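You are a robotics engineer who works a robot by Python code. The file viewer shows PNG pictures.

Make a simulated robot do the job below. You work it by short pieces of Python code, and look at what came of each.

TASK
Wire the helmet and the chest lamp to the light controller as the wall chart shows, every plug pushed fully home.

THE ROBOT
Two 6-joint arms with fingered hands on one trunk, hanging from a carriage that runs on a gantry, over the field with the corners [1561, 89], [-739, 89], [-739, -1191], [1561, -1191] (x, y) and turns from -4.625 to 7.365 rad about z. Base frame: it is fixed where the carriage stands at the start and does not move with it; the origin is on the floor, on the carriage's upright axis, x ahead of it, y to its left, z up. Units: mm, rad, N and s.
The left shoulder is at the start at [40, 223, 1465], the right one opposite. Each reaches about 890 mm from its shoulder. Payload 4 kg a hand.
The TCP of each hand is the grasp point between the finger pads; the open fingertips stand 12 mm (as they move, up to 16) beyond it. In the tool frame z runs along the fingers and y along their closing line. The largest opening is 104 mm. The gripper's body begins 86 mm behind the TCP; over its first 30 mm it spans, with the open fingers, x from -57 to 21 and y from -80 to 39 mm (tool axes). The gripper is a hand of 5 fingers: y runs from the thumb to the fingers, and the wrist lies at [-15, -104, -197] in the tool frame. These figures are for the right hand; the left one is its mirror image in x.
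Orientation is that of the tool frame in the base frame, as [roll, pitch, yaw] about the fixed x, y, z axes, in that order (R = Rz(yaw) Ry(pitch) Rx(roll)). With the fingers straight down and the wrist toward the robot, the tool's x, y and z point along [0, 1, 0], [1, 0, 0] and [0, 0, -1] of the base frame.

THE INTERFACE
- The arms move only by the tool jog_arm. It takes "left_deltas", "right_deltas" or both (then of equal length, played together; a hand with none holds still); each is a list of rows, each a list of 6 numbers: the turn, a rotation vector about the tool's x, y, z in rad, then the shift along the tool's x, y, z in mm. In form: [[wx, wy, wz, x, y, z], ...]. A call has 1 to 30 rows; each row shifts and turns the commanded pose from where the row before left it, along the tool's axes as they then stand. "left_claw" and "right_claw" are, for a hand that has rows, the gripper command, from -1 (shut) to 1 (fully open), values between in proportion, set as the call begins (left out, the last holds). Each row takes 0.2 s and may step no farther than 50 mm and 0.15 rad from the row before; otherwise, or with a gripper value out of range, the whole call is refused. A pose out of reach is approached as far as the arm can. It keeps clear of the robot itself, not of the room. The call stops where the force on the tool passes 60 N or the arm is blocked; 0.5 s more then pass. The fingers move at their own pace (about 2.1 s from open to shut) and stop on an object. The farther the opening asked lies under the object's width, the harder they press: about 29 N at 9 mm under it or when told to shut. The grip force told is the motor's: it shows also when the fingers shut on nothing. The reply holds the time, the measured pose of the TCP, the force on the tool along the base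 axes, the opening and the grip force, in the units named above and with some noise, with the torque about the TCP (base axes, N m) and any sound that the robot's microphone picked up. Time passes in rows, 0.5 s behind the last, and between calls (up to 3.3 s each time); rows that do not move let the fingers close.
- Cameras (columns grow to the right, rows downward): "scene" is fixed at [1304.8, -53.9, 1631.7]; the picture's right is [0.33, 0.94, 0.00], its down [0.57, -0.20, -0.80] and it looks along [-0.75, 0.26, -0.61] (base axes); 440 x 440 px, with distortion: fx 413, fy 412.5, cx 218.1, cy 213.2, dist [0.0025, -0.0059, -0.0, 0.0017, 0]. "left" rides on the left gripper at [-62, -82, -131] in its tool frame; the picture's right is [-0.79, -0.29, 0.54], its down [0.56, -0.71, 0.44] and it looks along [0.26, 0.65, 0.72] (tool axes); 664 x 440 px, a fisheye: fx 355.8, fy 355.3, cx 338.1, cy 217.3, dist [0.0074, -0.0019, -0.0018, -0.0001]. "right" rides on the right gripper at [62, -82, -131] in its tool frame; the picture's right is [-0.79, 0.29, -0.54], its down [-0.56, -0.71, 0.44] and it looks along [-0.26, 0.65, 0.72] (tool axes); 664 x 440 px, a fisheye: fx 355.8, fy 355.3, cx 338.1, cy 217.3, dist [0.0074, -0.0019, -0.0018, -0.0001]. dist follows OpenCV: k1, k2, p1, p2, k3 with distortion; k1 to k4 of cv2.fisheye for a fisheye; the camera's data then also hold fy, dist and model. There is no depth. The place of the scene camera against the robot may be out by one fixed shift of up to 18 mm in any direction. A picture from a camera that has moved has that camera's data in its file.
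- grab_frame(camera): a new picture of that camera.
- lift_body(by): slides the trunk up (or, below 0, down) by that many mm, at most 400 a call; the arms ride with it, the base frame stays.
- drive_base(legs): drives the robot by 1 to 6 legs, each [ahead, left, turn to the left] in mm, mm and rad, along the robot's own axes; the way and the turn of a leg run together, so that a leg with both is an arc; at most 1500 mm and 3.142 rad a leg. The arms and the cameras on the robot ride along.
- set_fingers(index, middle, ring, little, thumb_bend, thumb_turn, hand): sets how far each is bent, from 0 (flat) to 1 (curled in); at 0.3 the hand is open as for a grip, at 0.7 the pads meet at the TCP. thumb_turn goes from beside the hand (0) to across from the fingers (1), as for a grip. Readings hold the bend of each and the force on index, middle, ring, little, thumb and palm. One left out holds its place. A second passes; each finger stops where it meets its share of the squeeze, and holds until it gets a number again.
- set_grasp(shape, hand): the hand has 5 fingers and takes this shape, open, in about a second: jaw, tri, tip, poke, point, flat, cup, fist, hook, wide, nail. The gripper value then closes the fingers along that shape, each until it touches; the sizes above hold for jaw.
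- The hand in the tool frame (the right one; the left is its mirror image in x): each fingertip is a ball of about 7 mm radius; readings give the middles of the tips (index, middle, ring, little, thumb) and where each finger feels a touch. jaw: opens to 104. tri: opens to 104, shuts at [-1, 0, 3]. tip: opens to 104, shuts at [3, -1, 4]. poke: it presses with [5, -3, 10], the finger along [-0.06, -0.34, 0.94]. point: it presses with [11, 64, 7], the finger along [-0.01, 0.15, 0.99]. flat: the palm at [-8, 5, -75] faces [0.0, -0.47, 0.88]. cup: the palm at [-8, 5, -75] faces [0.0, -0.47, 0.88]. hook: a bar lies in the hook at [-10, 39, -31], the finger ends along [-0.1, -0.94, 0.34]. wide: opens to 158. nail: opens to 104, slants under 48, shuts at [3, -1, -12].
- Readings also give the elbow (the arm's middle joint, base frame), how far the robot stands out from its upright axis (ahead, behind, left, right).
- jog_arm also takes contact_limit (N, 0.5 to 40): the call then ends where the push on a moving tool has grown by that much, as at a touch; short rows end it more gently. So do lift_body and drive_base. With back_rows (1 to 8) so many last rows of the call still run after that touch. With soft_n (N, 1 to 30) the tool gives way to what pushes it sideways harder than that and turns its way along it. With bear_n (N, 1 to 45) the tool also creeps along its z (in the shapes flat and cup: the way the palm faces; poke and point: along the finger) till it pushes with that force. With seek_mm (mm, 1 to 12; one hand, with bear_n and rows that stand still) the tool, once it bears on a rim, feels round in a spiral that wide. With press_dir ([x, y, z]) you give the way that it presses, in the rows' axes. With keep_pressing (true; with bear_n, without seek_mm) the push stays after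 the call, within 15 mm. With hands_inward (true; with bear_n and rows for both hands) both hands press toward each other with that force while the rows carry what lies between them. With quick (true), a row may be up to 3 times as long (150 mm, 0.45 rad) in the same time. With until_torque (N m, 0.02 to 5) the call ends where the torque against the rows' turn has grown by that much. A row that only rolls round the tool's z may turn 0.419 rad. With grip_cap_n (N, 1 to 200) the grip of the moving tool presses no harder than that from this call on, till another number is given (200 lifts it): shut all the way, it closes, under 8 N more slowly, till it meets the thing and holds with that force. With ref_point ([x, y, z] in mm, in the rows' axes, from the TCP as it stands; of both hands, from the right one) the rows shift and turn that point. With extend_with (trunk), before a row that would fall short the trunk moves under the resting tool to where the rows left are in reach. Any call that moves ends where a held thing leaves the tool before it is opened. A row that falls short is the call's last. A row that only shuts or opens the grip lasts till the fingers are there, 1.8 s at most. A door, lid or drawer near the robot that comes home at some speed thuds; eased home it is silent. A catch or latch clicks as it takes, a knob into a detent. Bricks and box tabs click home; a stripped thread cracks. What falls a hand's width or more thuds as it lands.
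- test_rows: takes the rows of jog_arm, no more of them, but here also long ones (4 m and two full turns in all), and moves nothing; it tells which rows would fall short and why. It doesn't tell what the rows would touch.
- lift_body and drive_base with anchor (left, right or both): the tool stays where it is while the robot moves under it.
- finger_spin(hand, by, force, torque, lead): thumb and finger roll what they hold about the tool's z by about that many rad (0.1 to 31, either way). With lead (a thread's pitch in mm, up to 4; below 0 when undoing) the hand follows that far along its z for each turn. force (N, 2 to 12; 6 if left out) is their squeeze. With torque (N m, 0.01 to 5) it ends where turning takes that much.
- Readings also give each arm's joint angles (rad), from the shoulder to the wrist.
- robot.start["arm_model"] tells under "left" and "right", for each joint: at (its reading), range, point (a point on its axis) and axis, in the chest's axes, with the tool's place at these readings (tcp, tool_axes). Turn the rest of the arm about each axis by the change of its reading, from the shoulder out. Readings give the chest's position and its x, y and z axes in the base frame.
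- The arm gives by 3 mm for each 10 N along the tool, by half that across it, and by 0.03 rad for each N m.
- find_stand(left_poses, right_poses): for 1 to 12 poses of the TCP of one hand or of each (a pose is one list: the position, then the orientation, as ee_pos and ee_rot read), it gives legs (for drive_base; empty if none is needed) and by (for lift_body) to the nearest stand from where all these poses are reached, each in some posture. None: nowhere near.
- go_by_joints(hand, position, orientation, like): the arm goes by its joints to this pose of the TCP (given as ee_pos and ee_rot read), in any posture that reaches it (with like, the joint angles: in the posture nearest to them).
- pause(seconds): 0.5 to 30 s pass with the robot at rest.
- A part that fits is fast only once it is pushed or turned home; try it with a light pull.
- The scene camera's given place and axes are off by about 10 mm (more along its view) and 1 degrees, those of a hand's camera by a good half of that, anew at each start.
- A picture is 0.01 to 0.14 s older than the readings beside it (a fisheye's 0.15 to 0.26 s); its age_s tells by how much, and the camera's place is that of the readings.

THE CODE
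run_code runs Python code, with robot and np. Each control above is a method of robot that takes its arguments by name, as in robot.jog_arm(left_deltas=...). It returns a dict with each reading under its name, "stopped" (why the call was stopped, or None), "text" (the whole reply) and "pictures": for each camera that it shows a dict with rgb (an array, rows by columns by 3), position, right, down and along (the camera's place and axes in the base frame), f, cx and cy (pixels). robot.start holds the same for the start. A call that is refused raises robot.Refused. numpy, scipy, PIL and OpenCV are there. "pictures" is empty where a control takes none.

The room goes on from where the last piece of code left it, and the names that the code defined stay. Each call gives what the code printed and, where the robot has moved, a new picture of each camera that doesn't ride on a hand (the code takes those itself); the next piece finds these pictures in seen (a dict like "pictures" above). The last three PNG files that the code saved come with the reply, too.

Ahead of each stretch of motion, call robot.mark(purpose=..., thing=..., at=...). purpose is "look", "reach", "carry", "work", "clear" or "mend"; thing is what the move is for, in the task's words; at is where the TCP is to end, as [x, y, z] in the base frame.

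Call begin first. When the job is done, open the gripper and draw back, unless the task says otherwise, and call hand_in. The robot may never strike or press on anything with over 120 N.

Request:
begin()

```text
The code runs in /workdir/runs/start0.
time_s: 0.0
left_ee_pos: [400.7, 349.0, 1155.1]
left_ee_rot: [-3.141, 0.0, 1.571]
left_wrist_force: [0.3, 0.9, 0.3]
left_wrist_torque: [-0.03, -0.01, 0.01]
left_finger_gap: 103.7
left_finger_force: 0.1
left_shape: jaw
left_bend: [0.3, 0.3, 0.3, 0.3, 0.3, 0.98]
left_finger forces: [0.0, 0.0, 0.0, 0.0, 0.0, 0.0]
left_fingertips: [[-11.0, 58.5, 2.9], [10.3, 59.2, 3.8], [30.7, 58.7, 0.0], [55.7, 54.7, -17.8], [0.5, -59.5, 1.7]]
left_joint angles: [-0.187, 0.791, 0.0, 2.452, 0.503, -1.466, 0.585]
left_elbow: [23.8, 471.9, 1223.4]
right_ee_pos: [592.6, -424.3, 1037.6]
right_ee_rot: [-3.14, 0.001, 1.572]
right_wrist_force: [-0.7, 0.5, -0.5]
right_wrist_torque: [0.01, 0.0, 0.0]
right_finger_gap: 103.6
right_finger_force: 0.0
right_shape: jaw
right_bend: [0.3, 0.3, 0.3, 0.3, 0.3, 0.98]
right_finger forces: [0.0, 0.0, 0.0, 0.1, 0.0, 0.1]
right_fingertips: [[11.5, 57.9, 2.8], [-9.0, 59.3, 4.0], [-31.2, 58.7, 0.8], [-54.2, 55.6, -18.0], [0.4, -59.5, 2.6]]
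right_joint angles: [0.379, 0.386, 0.0, 1.459, 0.4, -1.201, -0.045]
right_elbow: [185.5, -355.1, 1179.6]
trunk travel left (down, up): [-718.0, 82.0]
robot x, y, heading: [2.4, -2.5, -0.001]
stands out: [668.0, 94.0, 548.0, 487.0]
chest position: [-0.6, -0.1, 1464.2]
chest axes: [[1.0, 0.0, 0.0], [0.0, 1.0, 0.0], [0.0, 0.0, 1.0]]
at 0 s; pictures: scene
```

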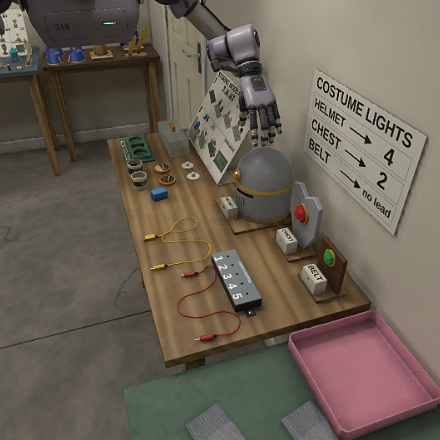

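```python
from PIL import Image
import cv2, json
print(robot.start.keys())
for k,v in robot.start.items():
    if k not in('pictures','text'): print(k, v)
P={}
for c in ['scene','left','right']:
    r=robot.grab_frame(camera=c)
    p=r['pictures'][c]; P[c]=p
    print(c,{k:v for k,v in p.items() if k!='rgb'})
Image.fromarray(P['scene']['rgb']).resize((1320,1320),Image.LANCZOS).save('scene.png')
Image.fromarray(P['left']['rgb']).resize((1328,880),Image.LANCZOS).save('left.png')
Image.fromarray(P['right']['rgb']).resize((1328,880),Image.LANCZOS).save('right.png')
```

```text
dict_keys(['stopped', 'text', 'time_s', 'left_ee_pos', 'left_ee_rot', 'left_wrist_force', 'left_wrist_torque', 'left_finger_gap', 'left_finger_force', 'left_shape', 'left_bend', 'left_finger forces', 'left_fingertips', 'left_joint angles', 'left_elbow', 'right_ee_pos', 'right_ee_rot', 'right_wrist_force', 'right_wrist_torque', 'right_finger_gap', 'right_finger_force', 'right_shape', 'right_bend', 'right_finger forces', 'right_fingertips', 'right_joint angles', 'right_elbow', 'trunk travel left (down, up)', 'robot x, y, heading', 'stands out', 'chest position', 'chest axes', 'pictures', 'arm_model'])
stopped None
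time_s 0.0
left_ee_pos [400.7, 349.0, 1155.1]
left_ee_rot [-3.141, 0.0, 1.571]
left_wrist_force [0.3, 0.9, 0.3]
left_wrist_torque [-0.03, -0.01, 0.01]
left_finger_gap 103.7
left_finger_force 0.1
left_shape jaw
left_bend [0.3, 0.3, 0.3, 0.3, 0.3, 0.98]
left_finger forces [0.0, 0.0, 0.0, 0.0, 0.0, 0.0]
left_fingertips [[-11.0, 58.5, 2.9], [10.3, 59.2, 3.8], [30.7, 58.7, 0.0], [55.7, 54.7, -17.8], [0.5, -59.5, 1.7]]
left_joint angles [-0.187, 0.791, 0.0, 2.452, 0.503, -1.466, 0.585]
left_elbow [23.8, 471.9, 1223.4]
right_ee_pos [592.6, -424.3, 1037.6]
right_ee_rot [-3.14, 0.001, 1.572]
right_wrist_force [-0.7, 0.5, -0.5]
right_wrist_torque [0.01, 0.0, 0.0]
right_finger_gap 103.6
right_finger_force 0.0
right_shape jaw
right_bend [0.3, 0.3, 0.3, 0.3, 0.3, 0.98]
right_finger forces [0.0, 0.0, 0.0, 0.1, 0.0, 0.1]
right_fingertips [[11.5, 57.9, 2.8], [-9.0, 59.3, 4.0], [-31.2, 58.7, 0.8], [-54.2, 55.6, -18.0], [0.4, -59.5, 2.6]]
right_joint angles [0.379, 0.386, 0.0, 1.459, 0.4, -1.201, -0.045]
right_elbow [185.5, -355.1, 1179.6]
trunk travel left (down, up) [-718.0, 82.0]
robot x, y, heading [2.4, -2.5, -0.001]
stands out [668.0, 94.0, 548.0, 487.0]
chest position [-0.6, -0.1, 1464.2]
chest axes [[1.0, 0.0, 0.0], [0.0, 1.0, 0.0], [0.0, 0.0, 1.0]]
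arm_model {'left': {'at': [-0.18692, 0.79116, 0.0, 2.45236, 0.50196, -1.4652, 0.58469], 'range': [[-1.15192, 2.96706], [-0.40143, 2.56563], [0.0, 0.0], [0.03491, 2.51327], [-2.86234, 2.86234], [-2.00713, 2.00713], [-3.00197, 3.00197]], 'point': [[40.0, 152.4, 0.0], [40.0, 223.0, 0.0], [26.5, 296.4, -71.3], [24.8, 467.7, -243.3], [117.0, 427.2, -219.9], [296.9, 364.1, -112.0], [330.0, 364.1, -155.9]], 'axis': [[0.0, -1.0, 0.0], [0.9826, 0.0, -0.1858], [0.0, 0.0, 0.0], [-0.1321, -0.703, -0.6988], [-0.7257, 0.5488, -0.415], [-0.4407, -0.8339, -0.3322], [-0.6019, 0.0, 0.7986]], 'slides': [False, False, False, False, False, False, False], 'tcp': [401.4, 349.1, -309.2], 'tool_axes': [[0.0, 1.0, 0.0], [1.0, 0.0, 0.0001], [0.0001, 0.0, -1.0]]}, 'right': {'at': [0.37821, 0.38642, 0.0, 1.45892, 0.4002, -1.19991, -0.04538], 'range': [[-1.15192, 2.96706], [-0.40143, 2.56563], [0.0, 0.0], [0.03491, 2.51327], [-2.86234, 2.86234], [-2.00713, 2.00713], [-3.00197, 3.00197]], 'point': [[40.0, -152.3, 0.0], [40.0, -223.0, 0.0], [75.3, -261.9, -88.8], [185.8, -352.7, -285.0], [288.0, -368.2, -285.4], [487.8, -439.5, -230.2], [520.9, -439.5, -274.1]], 'axis': [[0.0, -1.0, 0.0], [-0.9293, 0.0, -0.3693], [0.0, 0.0, 0.0], [-0.1392, -0.9263, 0.3502], [0.9617, -0.0421, 0.2709], [-0.0362, -0.999, -0.0268], [0.6017, -0.0003, -0.7987]], 'slides': [False, False, False, False, False, False, False], 'tcp': [592.2, -424.6, -427.5], 'tool_axes': [[-0.0001, 1.0, -0.0005], [1.0, 0.0001, -0.0001], [-0.0001, -0.0005, -1.0]]}}
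scene {'position': array([1304.8,  -53.9, 1631.7]), 'right': array([0.3276, 0.9448, 0.    ]), 'down': array([ 0.5728, -0.1986, -0.7953]), 'along': array([-0.7514,  0.2605, -0.6063]), 'f': 413.0, 'cx': 218.1, 'cy': 213.2, 'fy': 412.5, 'dist': array([ 0.0025, -0.0059, -0.    ,  0.0017,  0.    ]), 'model': 'radial', 'age_s': 0.046}
left {'position': array([ 319.7,  288.3, 1286.1]), 'right': array([-0.288 , -0.7897, -0.5417]), 'down': array([-0.7054,  0.5575, -0.4377]), 'along': array([ 0.6477,  0.2561, -0.7176]), 'f': 355.8, 'cx': 338.1, 'cy': 217.3, 'fy': 355.3, 'dist': array([ 0.0074, -0.0019, -0.0018, -0.0001]), 'model': 'fisheye', 'age_s': 0.223}
right {'position': array([ 510.7, -363. , 1168.5]), 'right': array([ 0.2885, -0.7882,  0.5436]), 'down': array([-0.7066, -0.5584, -0.4346]), 'along': array([ 0.6461, -0.2588, -0.7181]), 'f': 355.8, 'cx': 338.1, 'cy': 217.3, 'fy': 355.3, 'dist': array([ 0.0074, -0.0019, -0.0018, -0.0001]), 'model': 'fisheye', 'age_s': 0.225}
at 0 s; pictures: scene.png, left.png, right.png
```

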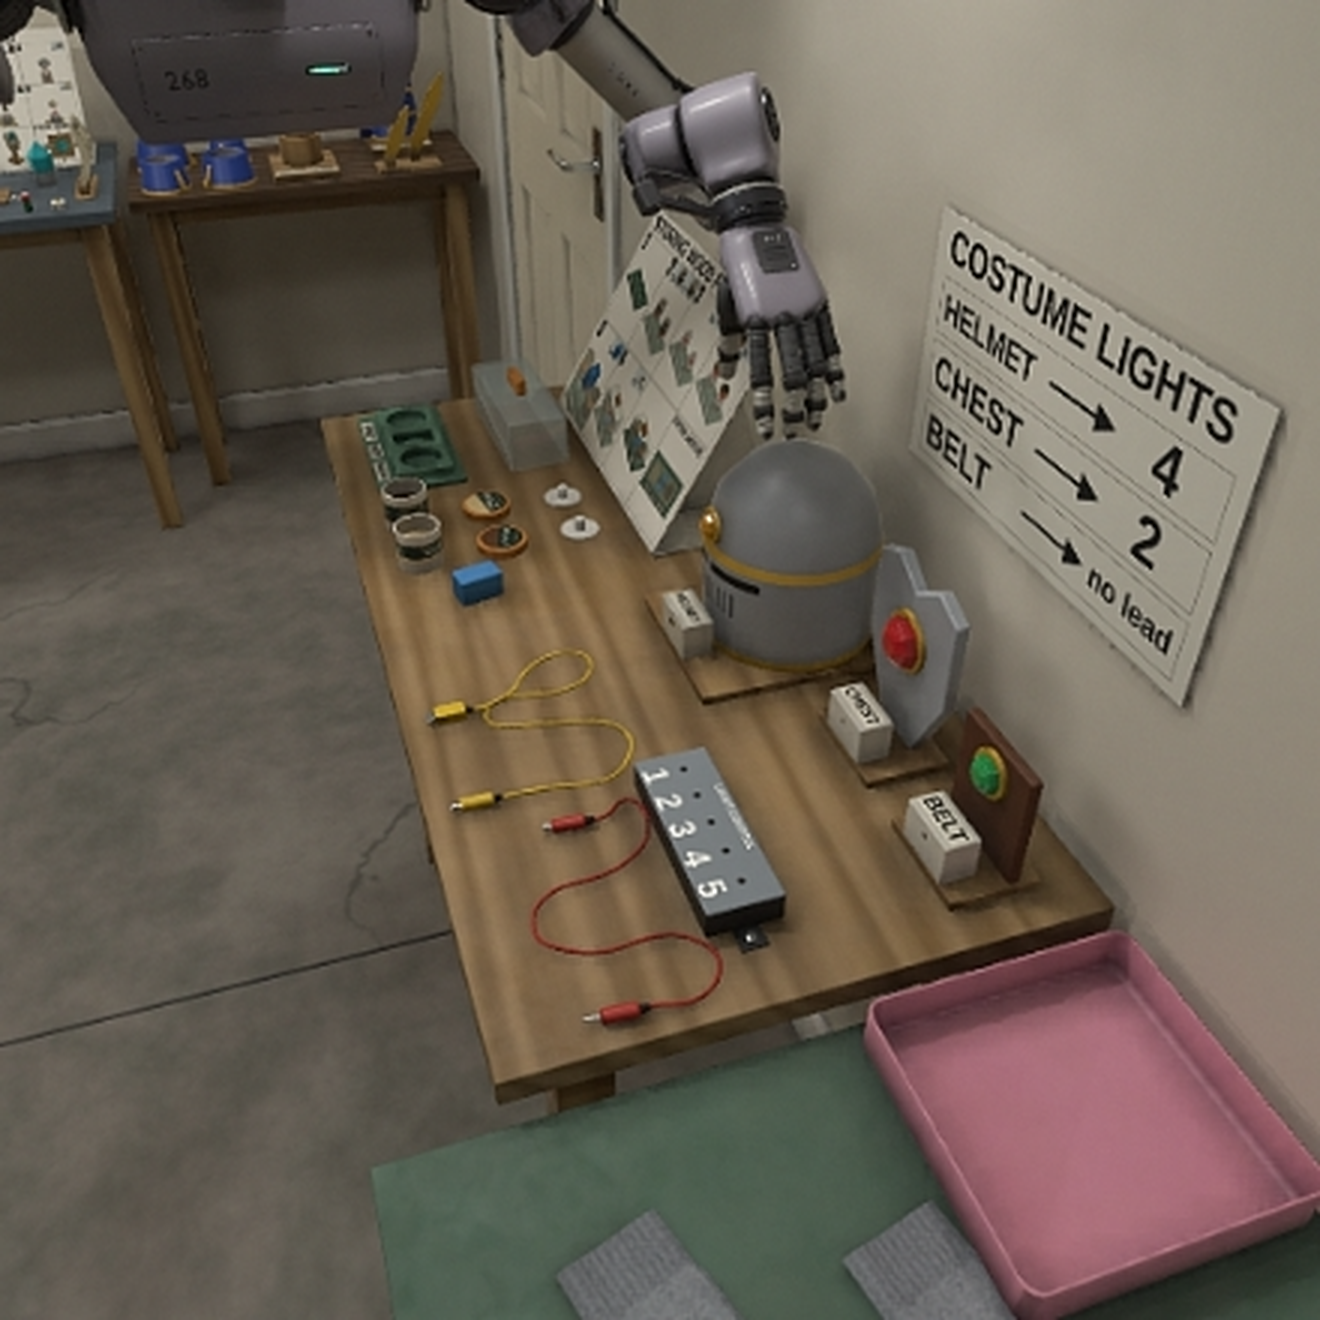

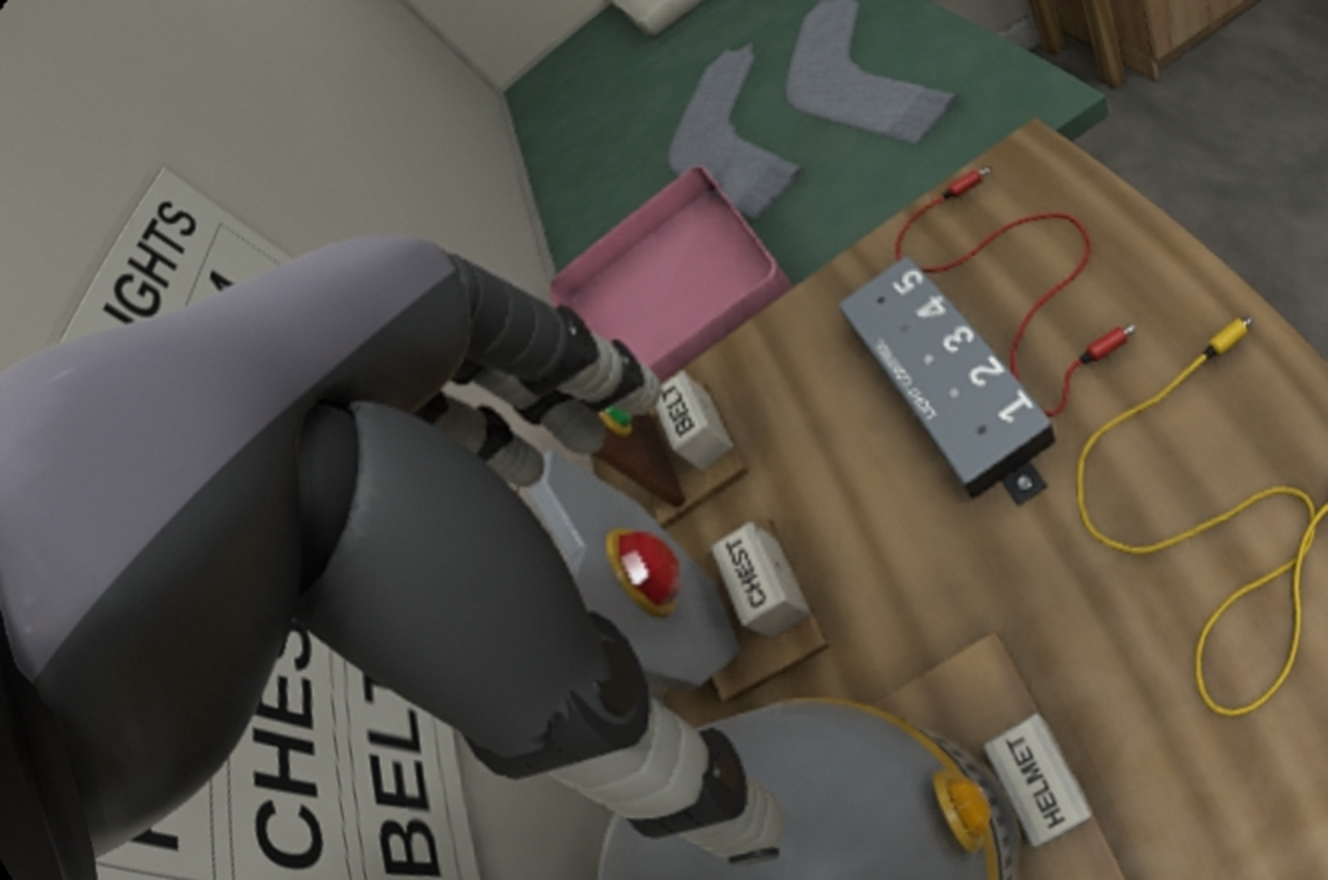

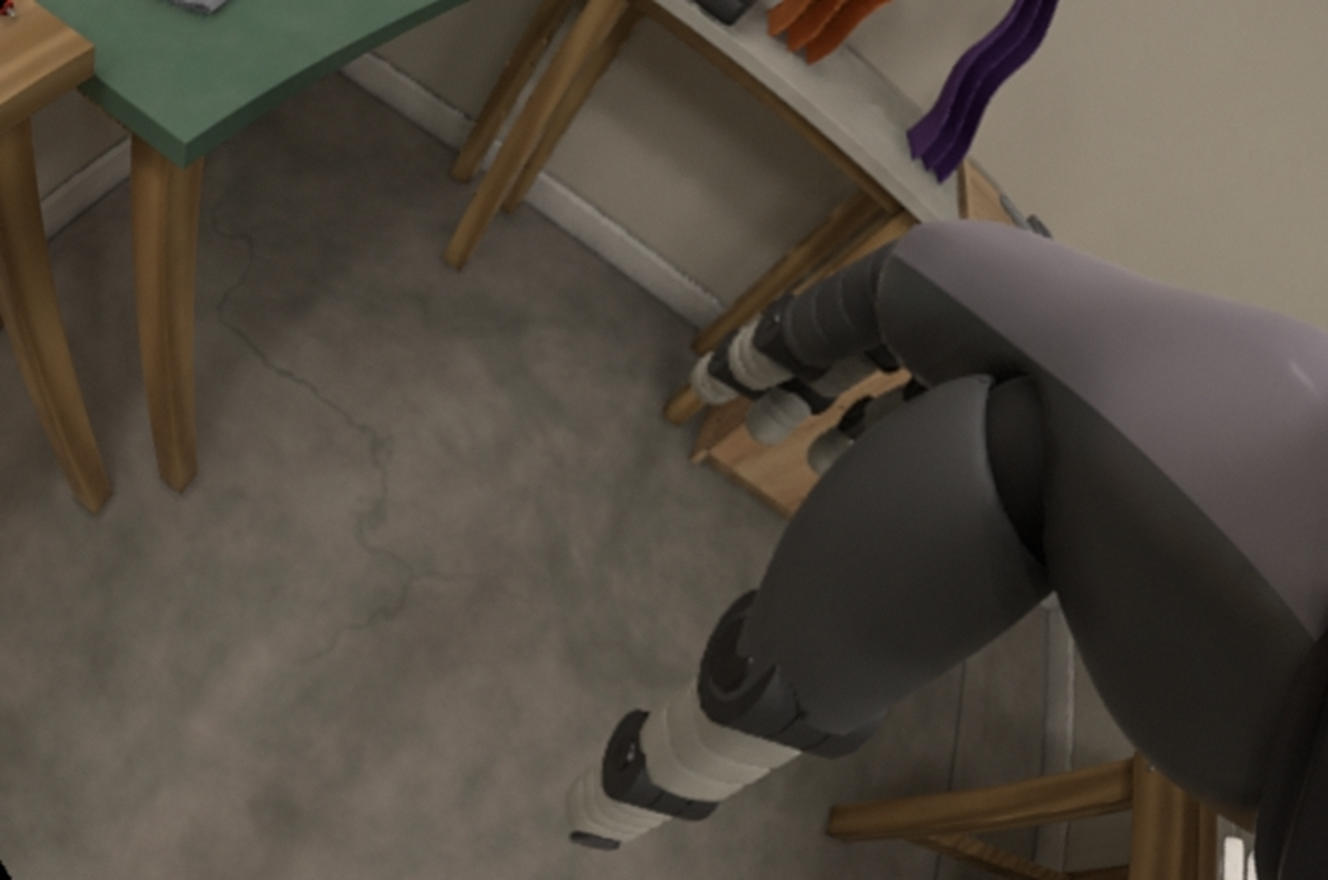

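```python
from scipy.spatial.transform import Rotation as Rot
def grab(c,n=6):
    acc=None;ps=[]
    for i in range(n):
        p=robot.grab_frame(camera=c)['pictures'][c]
        ps.append(p)
    q=dict(ps[-1]); q['rgb']=np.mean([p['rgb'].astype(np.float32) for p in ps],0)
    for k in ['position','right','down','along']: q[k]=np.mean([p[k] for p in ps],0)
    return q
def Kof(p): return np.array([[p['f'],0,p['cx']],[0,p['fy'],p['cy']],[0,0,1.]])
def Rof(p):
    M=np.array([p['right'],p['down'],p['along']]).T
    u,s,vt=np.linalg.svd(M); return u@vt
def ray(p,uv):
    pt=np.array(uv,float).reshape(-1,1,2)
    if p['model']=='fisheye': n=cv2.fisheye.undistortPoints(pt,Kof(p),np.array(p['dist'],float))
    else: n=cv2.undistortPoints(pt,Kof(p),np.array(p['dist'],float))
    d=Rof(p)@np.array([n[0,0,0],n[0,0,1],1.]); return np.array(p['position'],float),d/np.linalg.norm(d)
def proj(p,X):
    X=np.atleast_2d(np.array(X,float)); c=(X-p['position'])@Rof(p)
    if p['model']=='fisheye':
        r=np.hypot(c[:,0],c[:,1]); th=np.arctan2(r,c[:,2]); k=p['dist']
        td=th*(1+k[0]*th**2+k[1]*th**4+k[2]*th**6+k[3]*th**8); s=td/np.maximum(r,1e-9)
        return np.stack([p['f']*c[:,0]*s+p['cx'],p['fy']*c[:,1]*s+p['cy']],1)
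    return cv2.projectPoints(c,np.zeros(3),np.zeros(3),Kof(p),np.array(p['dist'],float))[0][:,0]
def tri(obs):
    A=np.zeros((3,3));b=np.zeros(3);rs=[ray(p,uv) for p,uv in obs]
    for o,d in rs:
        M=np.eye(3)-np.outer(d,d);A+=M;b+=M@o
    X=np.linalg.solve(A,b); return X,[float(np.linalg.norm(np.cross(X-o,d))) for o,d in rs]
def onz(p,uv,z):
    o,d=ray(p,uv); return o+d*(z-o[2])/d[2]
def ony(p,uv,y):
    o,d=ray(p,uv); return o+d*(y-o[1])/d[1]
from PIL import ImageDraw
def crop(p,box,s,name,grid=10,marks=None,gain=1.0):
    x0,y0,x1,y1=box
    im=np.clip(p['rgb'][y0:y1,x0:x1]*gain,0,255).astype(np.uint8)
    im=Image.fromarray(cv2.resize(im,None,fx=s,fy=s,interpolation=cv2.INTER_CUBIC))
    d=ImageDraw.Draw(im)
    if grid:
        for x in range(-(-x0//grid)*grid,x1,grid):
            X=(x-x0+.5)*s; d.line([X,0,X,8],fill=(255,255,0)); d.text((X+2,8),str(x),fill=(255,255,0))
        for y in range(-(-y0//grid)*grid,y1,grid):
            Y=(y-y0+.5)*s; d.line([0,Y,8,Y],fill=(255,255,0)); d.text((10,Y-5),str(y),fill=(255,255,0))
    if marks is not None:
        for m in marks:
            X=(m[0]-x0+.5)*s;Y=(m[1]-y0+.5)*s; d.ellipse([X-2,Y-2,X+2,Y+2],fill=(0,255,255))
    im.save(name); return im
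np.set_printoptions(precision=2,suppress=True,linewidth=160)
S0=grab('scene',10);L0=grab('left',10)
crop(S0,(130,200,280,360),8,'a.png')
crop(S0,(205,175,355,315),8,'b.png')
crop(L0,(410,50,640,270),6,'c.png')
```

```text
at 0 s; pictures: a.png, b.png, c.png
```

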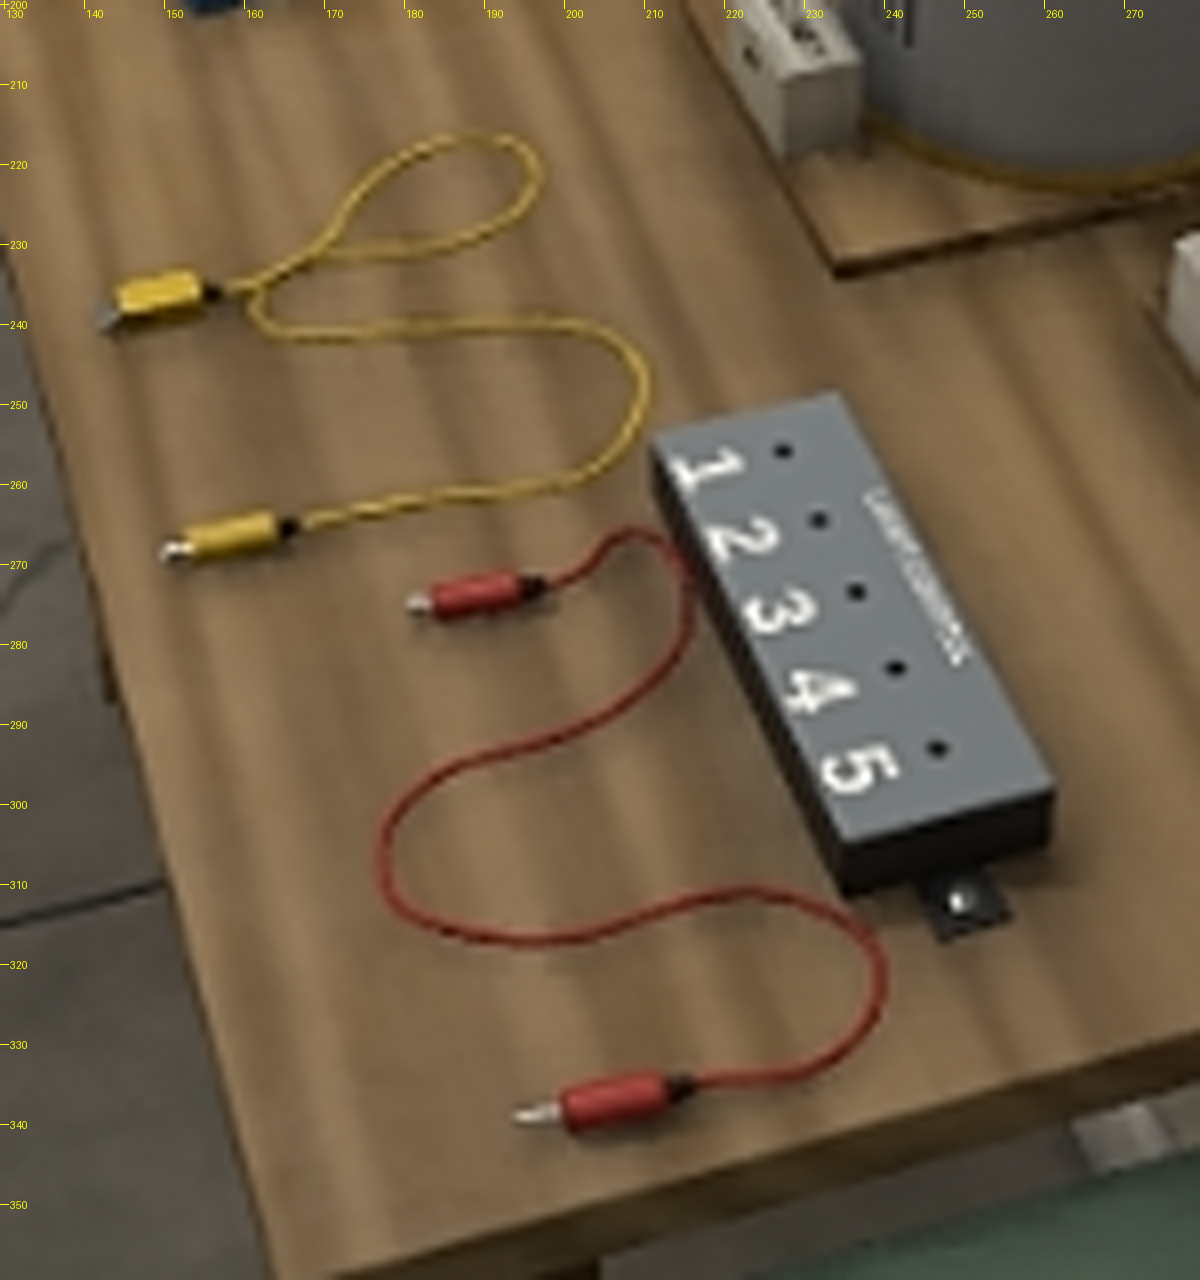

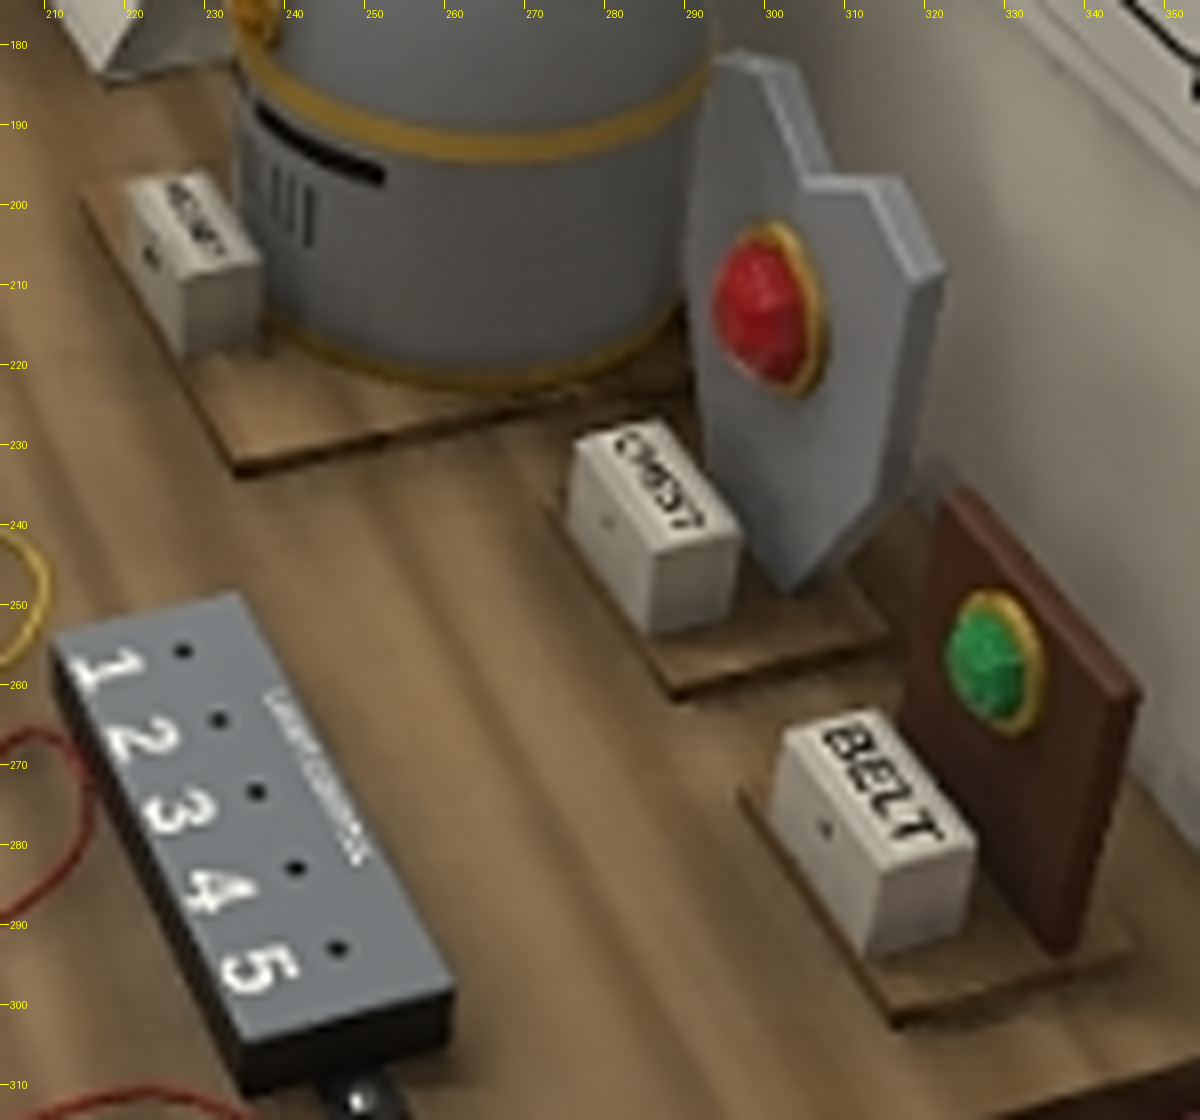

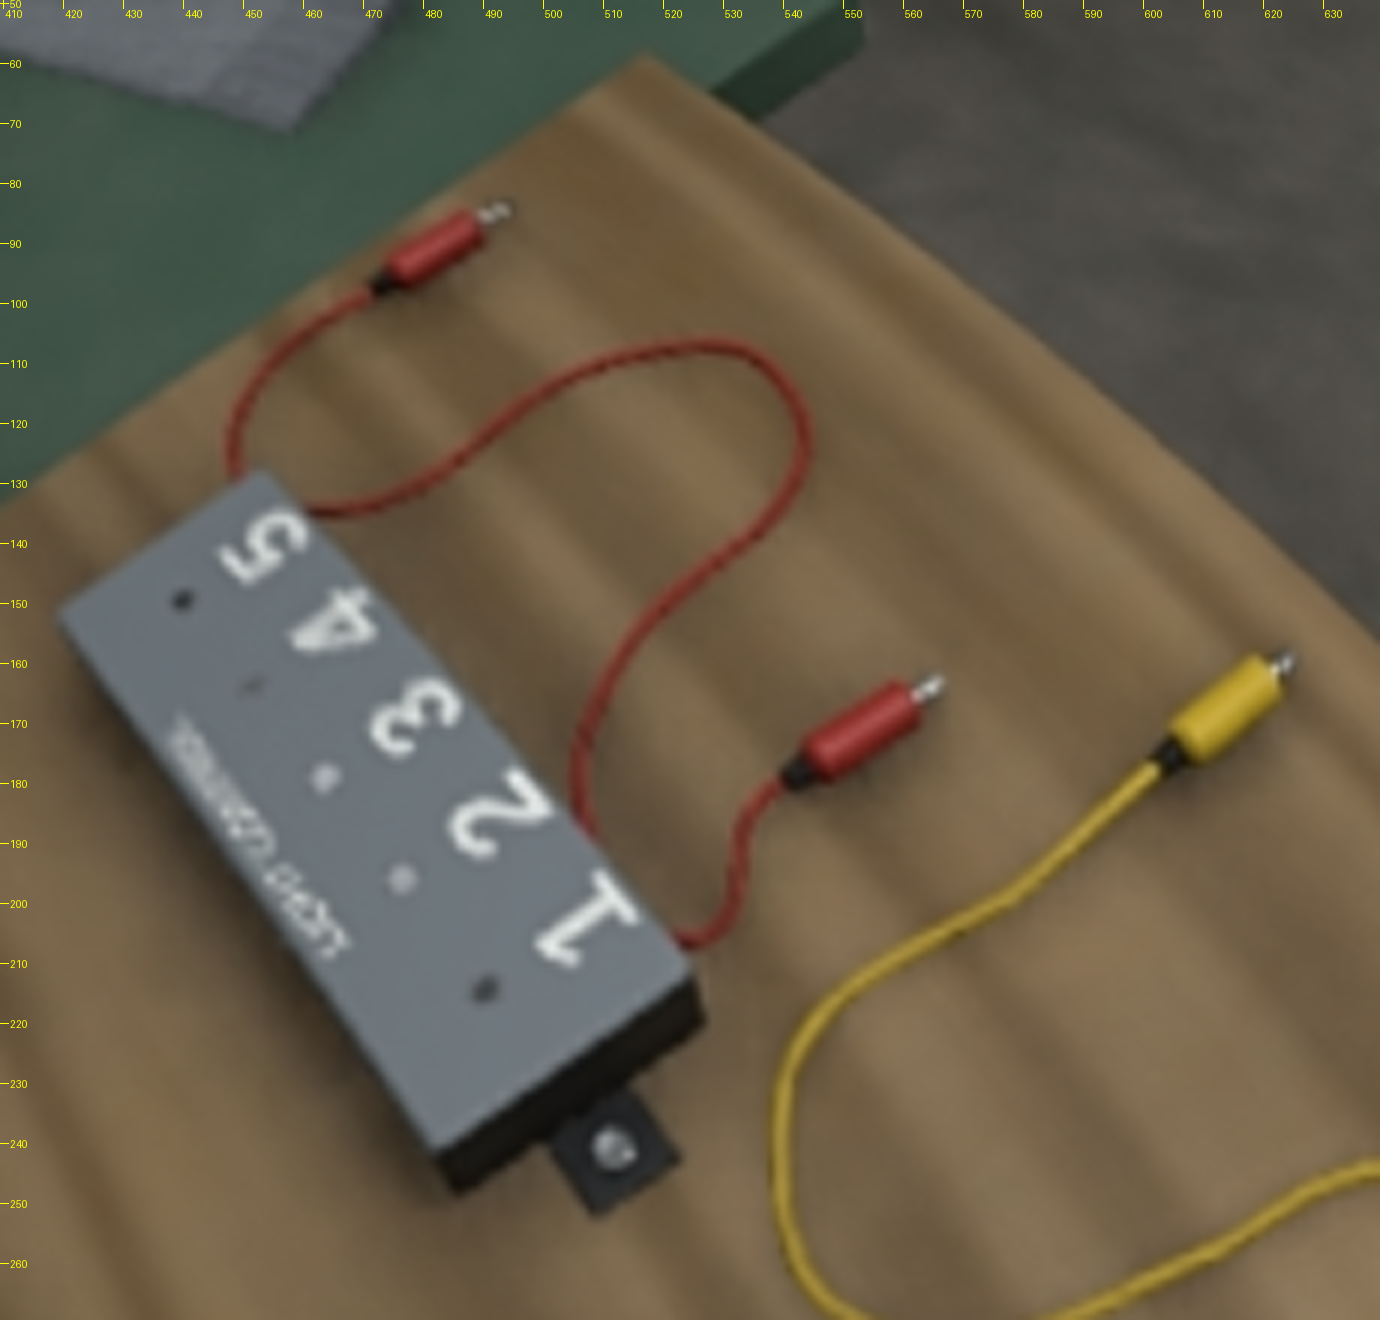

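```python
def cp(box,s,X,Y): return (box[0]+X/s-.5, box[1]+Y/s-.5)
a=lambda X,Y: cp((130,200),8,X,Y); b=lambda X,Y: cp((205,175),8,X,Y); c=lambda X,Y: cp((410,50),6,X,Y)
pairs={'s1':(a(783,451),c(485,990)),'s2':(a(819,520),c(402,879)),'s3':(a(857,592),c(325,777)),'s4':(a(896,668),c(251,686)),'s5':(a(937,748),c(182,600)),
'cA':(a(651,436),c(694,972)),'cB':(a(837,392),c(438,1152)),'cC':(a(1056,785),c(56,612)),'cD':(a(845,841),c(260,464)),
'r1tip':(a(405,605),c(944,682)),'r1front':(a(430,601),c(912,698)),'r1back':(a(519,588),c(812,764)),'r1boot':(a(545,585),c(785,779)),
'r2tip':(a(514,1117),c(510,208)),'r2front':(a(562,1110),c(478,224)),'r2back':(a(668,1090),c(396,274)),'r2boot':(a(694,1085),c(372,290)),
'y1tip':(a(160,552),c(1294,658)),'y1front':(a(186,544),c(1270,674)),'y1back':(a(275,528),c(1184,745)),'y1boot':(a(300,525),c(1158,766)),
'screw':(a(962,901),None)}
T0={}
for k,(u,v) in pairs.items():
    if v is None: continue
    X,e=tri([(S0,u),(L0,v)]);T0[k]=X;print(k,X,np.round(e,1))
crop(L0,(320,170,440,330),8,'a.png')
crop(L0,(440,300,600,440),8,'b.png')
crop(S0,(132,222,172,252),28,'c.png',grid=5)
```

```text
s1 [546.07 238.52 868.11] [2.9 2.9]
s2 [581.39 238.34 868.76] [3.1 3.1]
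s3 [616.49 238.07 869.45] [3.1 3.1]
s4 [651.35 238.04 869.77] [3.6 3.6]
s5 [686.56 237.68 870.58] [3.9 3.9]
cA [521.91 199.27 865.34] [2.3 2.3]
cB [521.46 267.23 865.3 ] [2.7 2.7]
cC [710.18 266.12 868.98] [3.5 3.5]
cD [710.75 198.11 869.88] [3.5 3.5]
r1tip [552.93 102.88 846.42] [1.4 1.4]
r1front [554.38 111.46 846.74] [1.9 1.9]
r1back [556.92 141.14 845.44] [1.9 1.9]
r1boot [558.13 149.18 845.43] [1.4 1.4]
r2tip [756.91  82.6  848.75] [4. 4.]
r2front [758.84  94.75 849.18] [2.8 2.8]
r2back [761.67 124.57 848.81] [2.3 2.3]
r2boot [762.26 132.7  848.28] [2.9 2.9]
y1tip [502.07  31.66 845.89] [1.1 1.1]
y1front [502.39  40.39 847.16] [1. 1.]
y1back [503.08  70.1  845.9 ] [0.5 0.5]
y1boot [503.49  78.47 845.03] [0.5 0.5]
at 0 s; pictures: a.png, b.png, c.png
```

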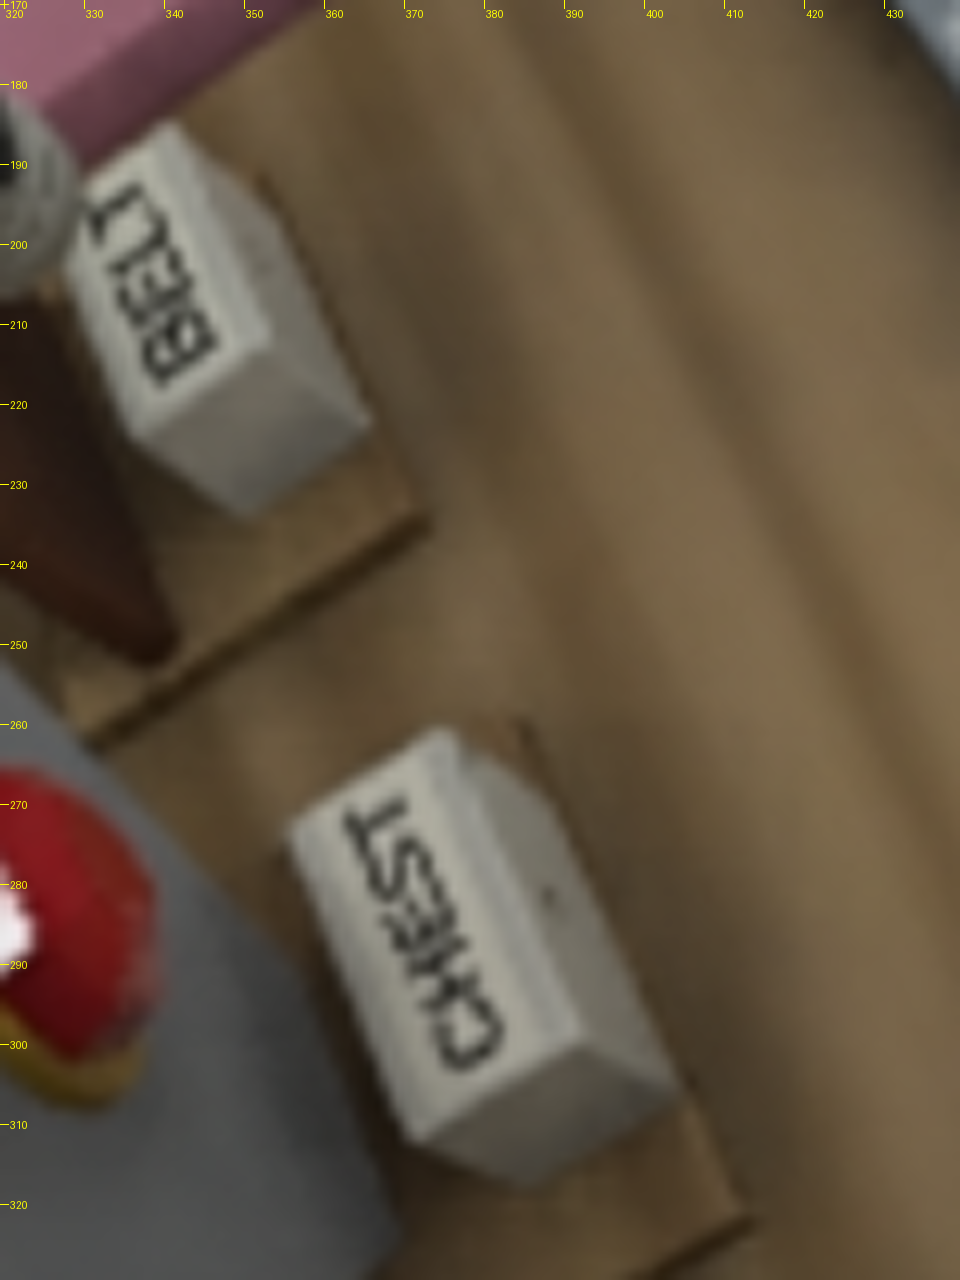

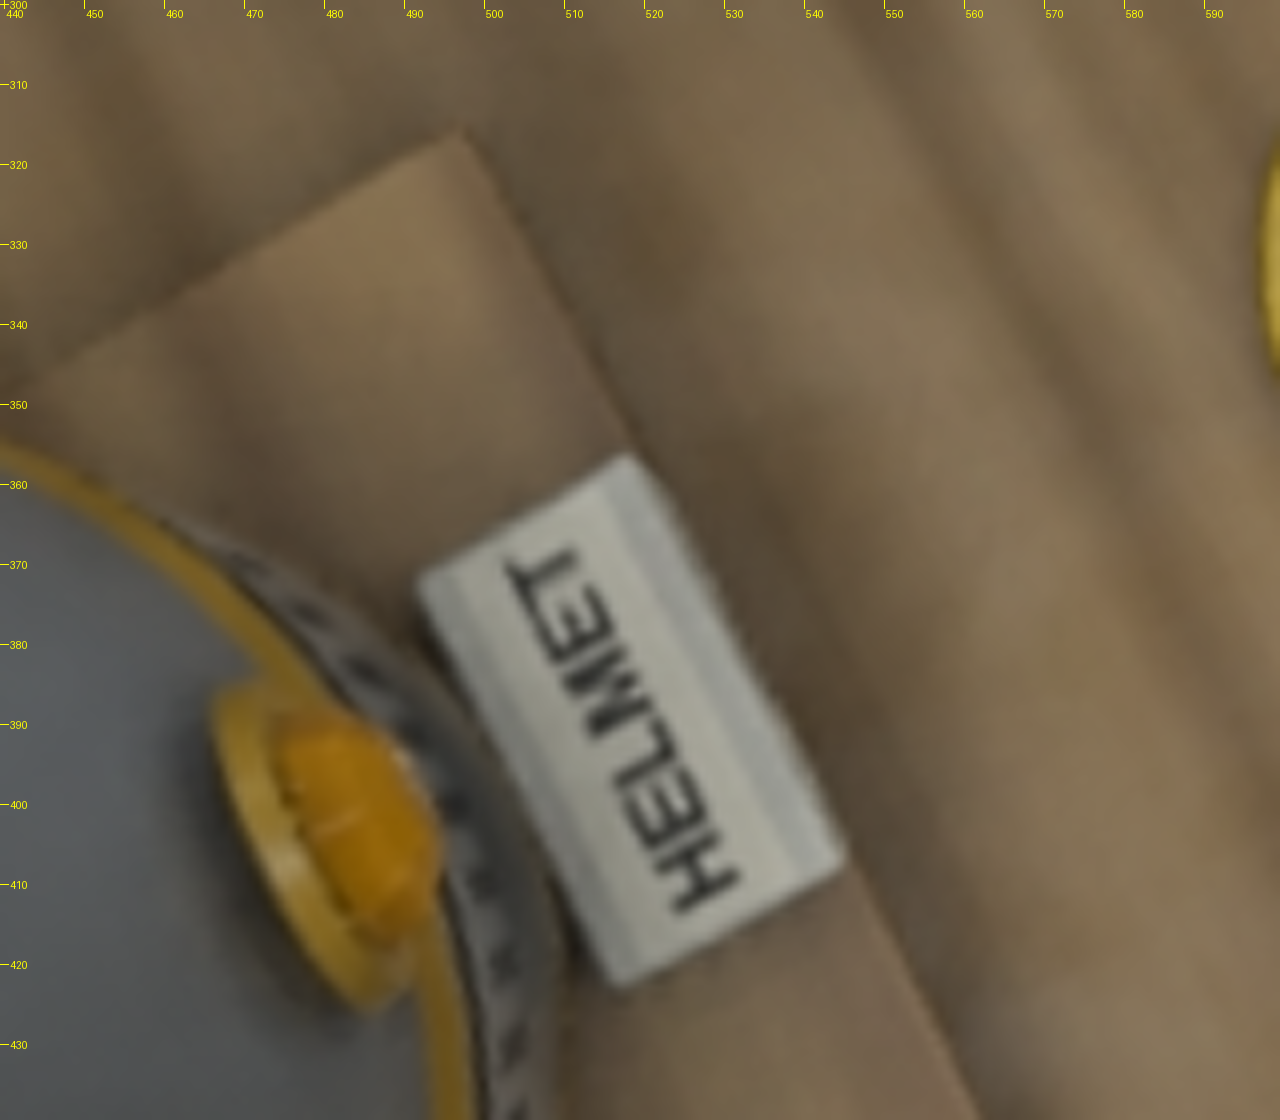

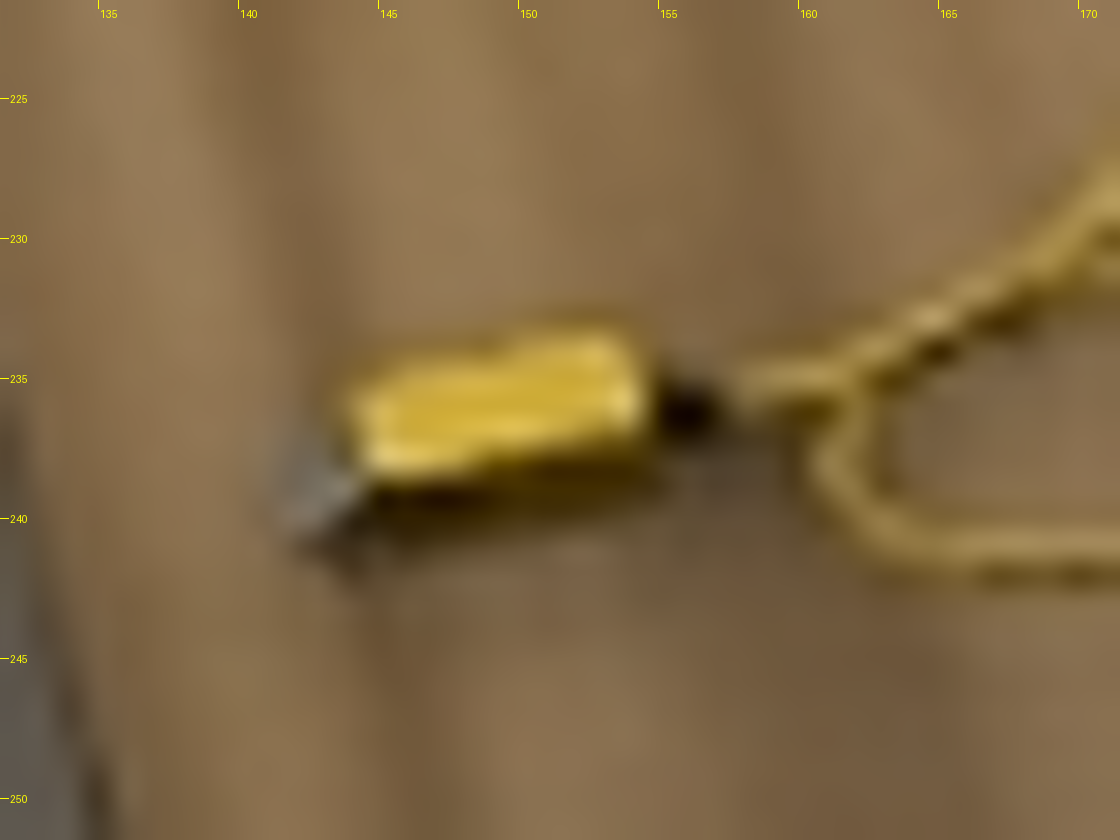

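```python
d_=lambda X,Y: cp((320,170),8,X,Y); e_=lambda X,Y: cp((440,300),8,X,Y)
pairs={'chFL':(b(575,437),d_(585,1035)),'chFR':(b(652,552),d_(450,726)),'chBL':(b(660,418),d_(410,1142)),'chBR':(b(743,533),d_(282,826)),
'chFLb':(b(566,520),d_(682,1092)),'chFRb':(b(646,637),d_(548,798)),'chS':(b(607,522),d_(549,898)),
'beFL':(b(785,730),d_(272,338)),'beFR':(b(877,872),d_(174,120)),'beBL':(b(876,708),d_(128,436)),'beS':(b(826,829),d_(264,268)),
'heFL':(b(127,183),e_(848,862)),'heFR':(b(184,278),e_(630,450)),'heBL':(b(205,170),e_(618,992)),'heBR':(b(263,263),e_(412,576)),
'hebase':(b(237,464),e_(460,128)),'chbase':(b(676,690),d_(524,720)),
}
for k,(u,v) in pairs.items():
    X,e=tri([(S0,u),(L0,v)]);T0[k]=X;print(k,X,np.round(e,1))
print('helmet socket',ony(S0,b(151,257),(T0['heFL'][1]+T0['heFR'][1])/2))
f_=lambda X,Y: cp((132,222),28,X,Y)
for k,u in dict(tip=f_(290,485),front=f_(365,440),back=f_(640,400),boot=f_(720,410),tfl=f_(345,385),tfr=f_(380,475),tbl=f_(610,330),tbr=f_(650,430)).items(): print('y2',k,onz(S0,u,844 if k in('tip','boot','front','back') else 849))
ycord=[(222,291),(260,283),(320,255),(345,215),(390,165),(450,137),(505,140),(538,175),(515,215),(450,245),(380,252),(320,256),(270,280),(253,305),(275,331),(340,335),(450,327),(560,322),(610,335),(645,380),(630,435),(570,482),(480,493),(400,503),(300,525)]
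rcord=[(545,585),(585,570),(610,543),(640,533),(675,552),(690,595),(675,655),(620,708),(540,745),(450,772),(395,820),(383,870),(405,915),(470,937),(560,940),(650,915),(740,893),(820,905),(872,945),(878,1000),(840,1055),(780,1077),(694,1085)]
for n,cd in (('y',ycord),('r',rcord)):
    pts=np.array([onz(S0,a(*q),843) for q in cd]); print(n,np.linalg.norm(np.diff(pts,axis=0),axis=1).sum()); print(pts[:,:2].round().tolist())
for q in [(498,1083),(1112,908),(322,420)]: print(onz(S0,(q[0]/3-.5,q[1]/3-.5),840))
crop(S0,(213,190,243,225),28,'a.png',grid=5)
crop(S0,(175,262,225,345),14,'b.png',grid=5)
```

```text
chFL [509.02 399.58 890.35] [3.7 3.7]
chFR [572.   398.76 889.55] [4.2 4.2]
chBL [508.54 433.27 890.06] [3.9 3.9]
chBR [573.  433.  889.7] [4.7 4.7]
chFLb [509.04 399.55 851.45] [3.5 3.5]
chFRb [572.9  399.6  850.42] [3.5 3.5]
chS [540.47 398.77 877.06] [4.3 4.3]
beFL [664.58 398.65 891.88] [4. 4.]
beFR [727.43 397.13 891.77] [5.3 5.3]
beBL [664.69 431.92 891.84] [4.9 4.9]
beS [694.6  398.77 876.51] [3.9 3.9]
heFL [306.51 301.12 886.48] [1.3 1.3]
heFR [371.26 301.34 885.73] [1.5 1.5]
heBL [305.98 334.57 884.9 ] [1.9 1.9]
heBR [371.24 334.31 885.09] [2.4 2.4]
hebase [434.17 300.78 844.37] [2.4 2.4]
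chbase [594.13 400.11 843.87] [2.5 2.5]
helmet socket [330.73 301.23 867.23]
y2 tip [372.18  34.51 844.  ]
y2 front [367.62  43.28 844.  ]
y2 back [370.69  71.8  844.  ]
y2 boot [375.02  79.39 844.  ]
y2 tfl [364.15  42.39 849.  ]
y2 tfr [379.58  43.05 849.  ]
y2 tbl [364.43  70.42 849.  ]
y2 tbr [381.69  70.97 849.  ]
y 636.2493162763377
[[373.0, 80.0], [373.0, 94.0], [364.0, 119.0], [344.0, 133.0], [320.0, 157.0], [311.0, 184.0], [320.0, 204.0], [345.0, 209.0], [365.0, 194.0], [375.0, 166.0], [370.0, 140.0], [365.0, 119.0], [372.0, 98.0], [384.0, 89.0], [401.0, 93.0], [411.0, 115.0], [420.0, 154.0], [430.0, 192.0], [443.0, 207.0], [470.0, 212.0], [495.0, 198.0], [511.0, 171.0], [506.0, 140.0], [502.0, 113.0], [501.0, 78.0]]
r 490.16462106554684
[[555.0, 149.0], [553.0, 163.0], [544.0, 175.0], [542.0, 186.0], [555.0, 194.0], [575.0, 192.0], [599.0, 179.0], [615.0, 155.0], [622.0, 127.0], [623.0, 97.0], [636.0, 76.0], [654.0, 67.0], [672.0, 69.0], [687.0, 85.0], [696.0, 110.0], [696.0, 138.0], [697.0, 167.0], [709.0, 188.0], [728.0, 197.0], [747.0, 191.0], [762.0, 174.0], [763.0, 155.0], [758.0, 131.0]]
[781.37   7.45 840.  ]
[787.85 521.21 840.  ]
[-302.56   16.27  840.  ]
at 0 s; pictures: a.png, b.png
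```

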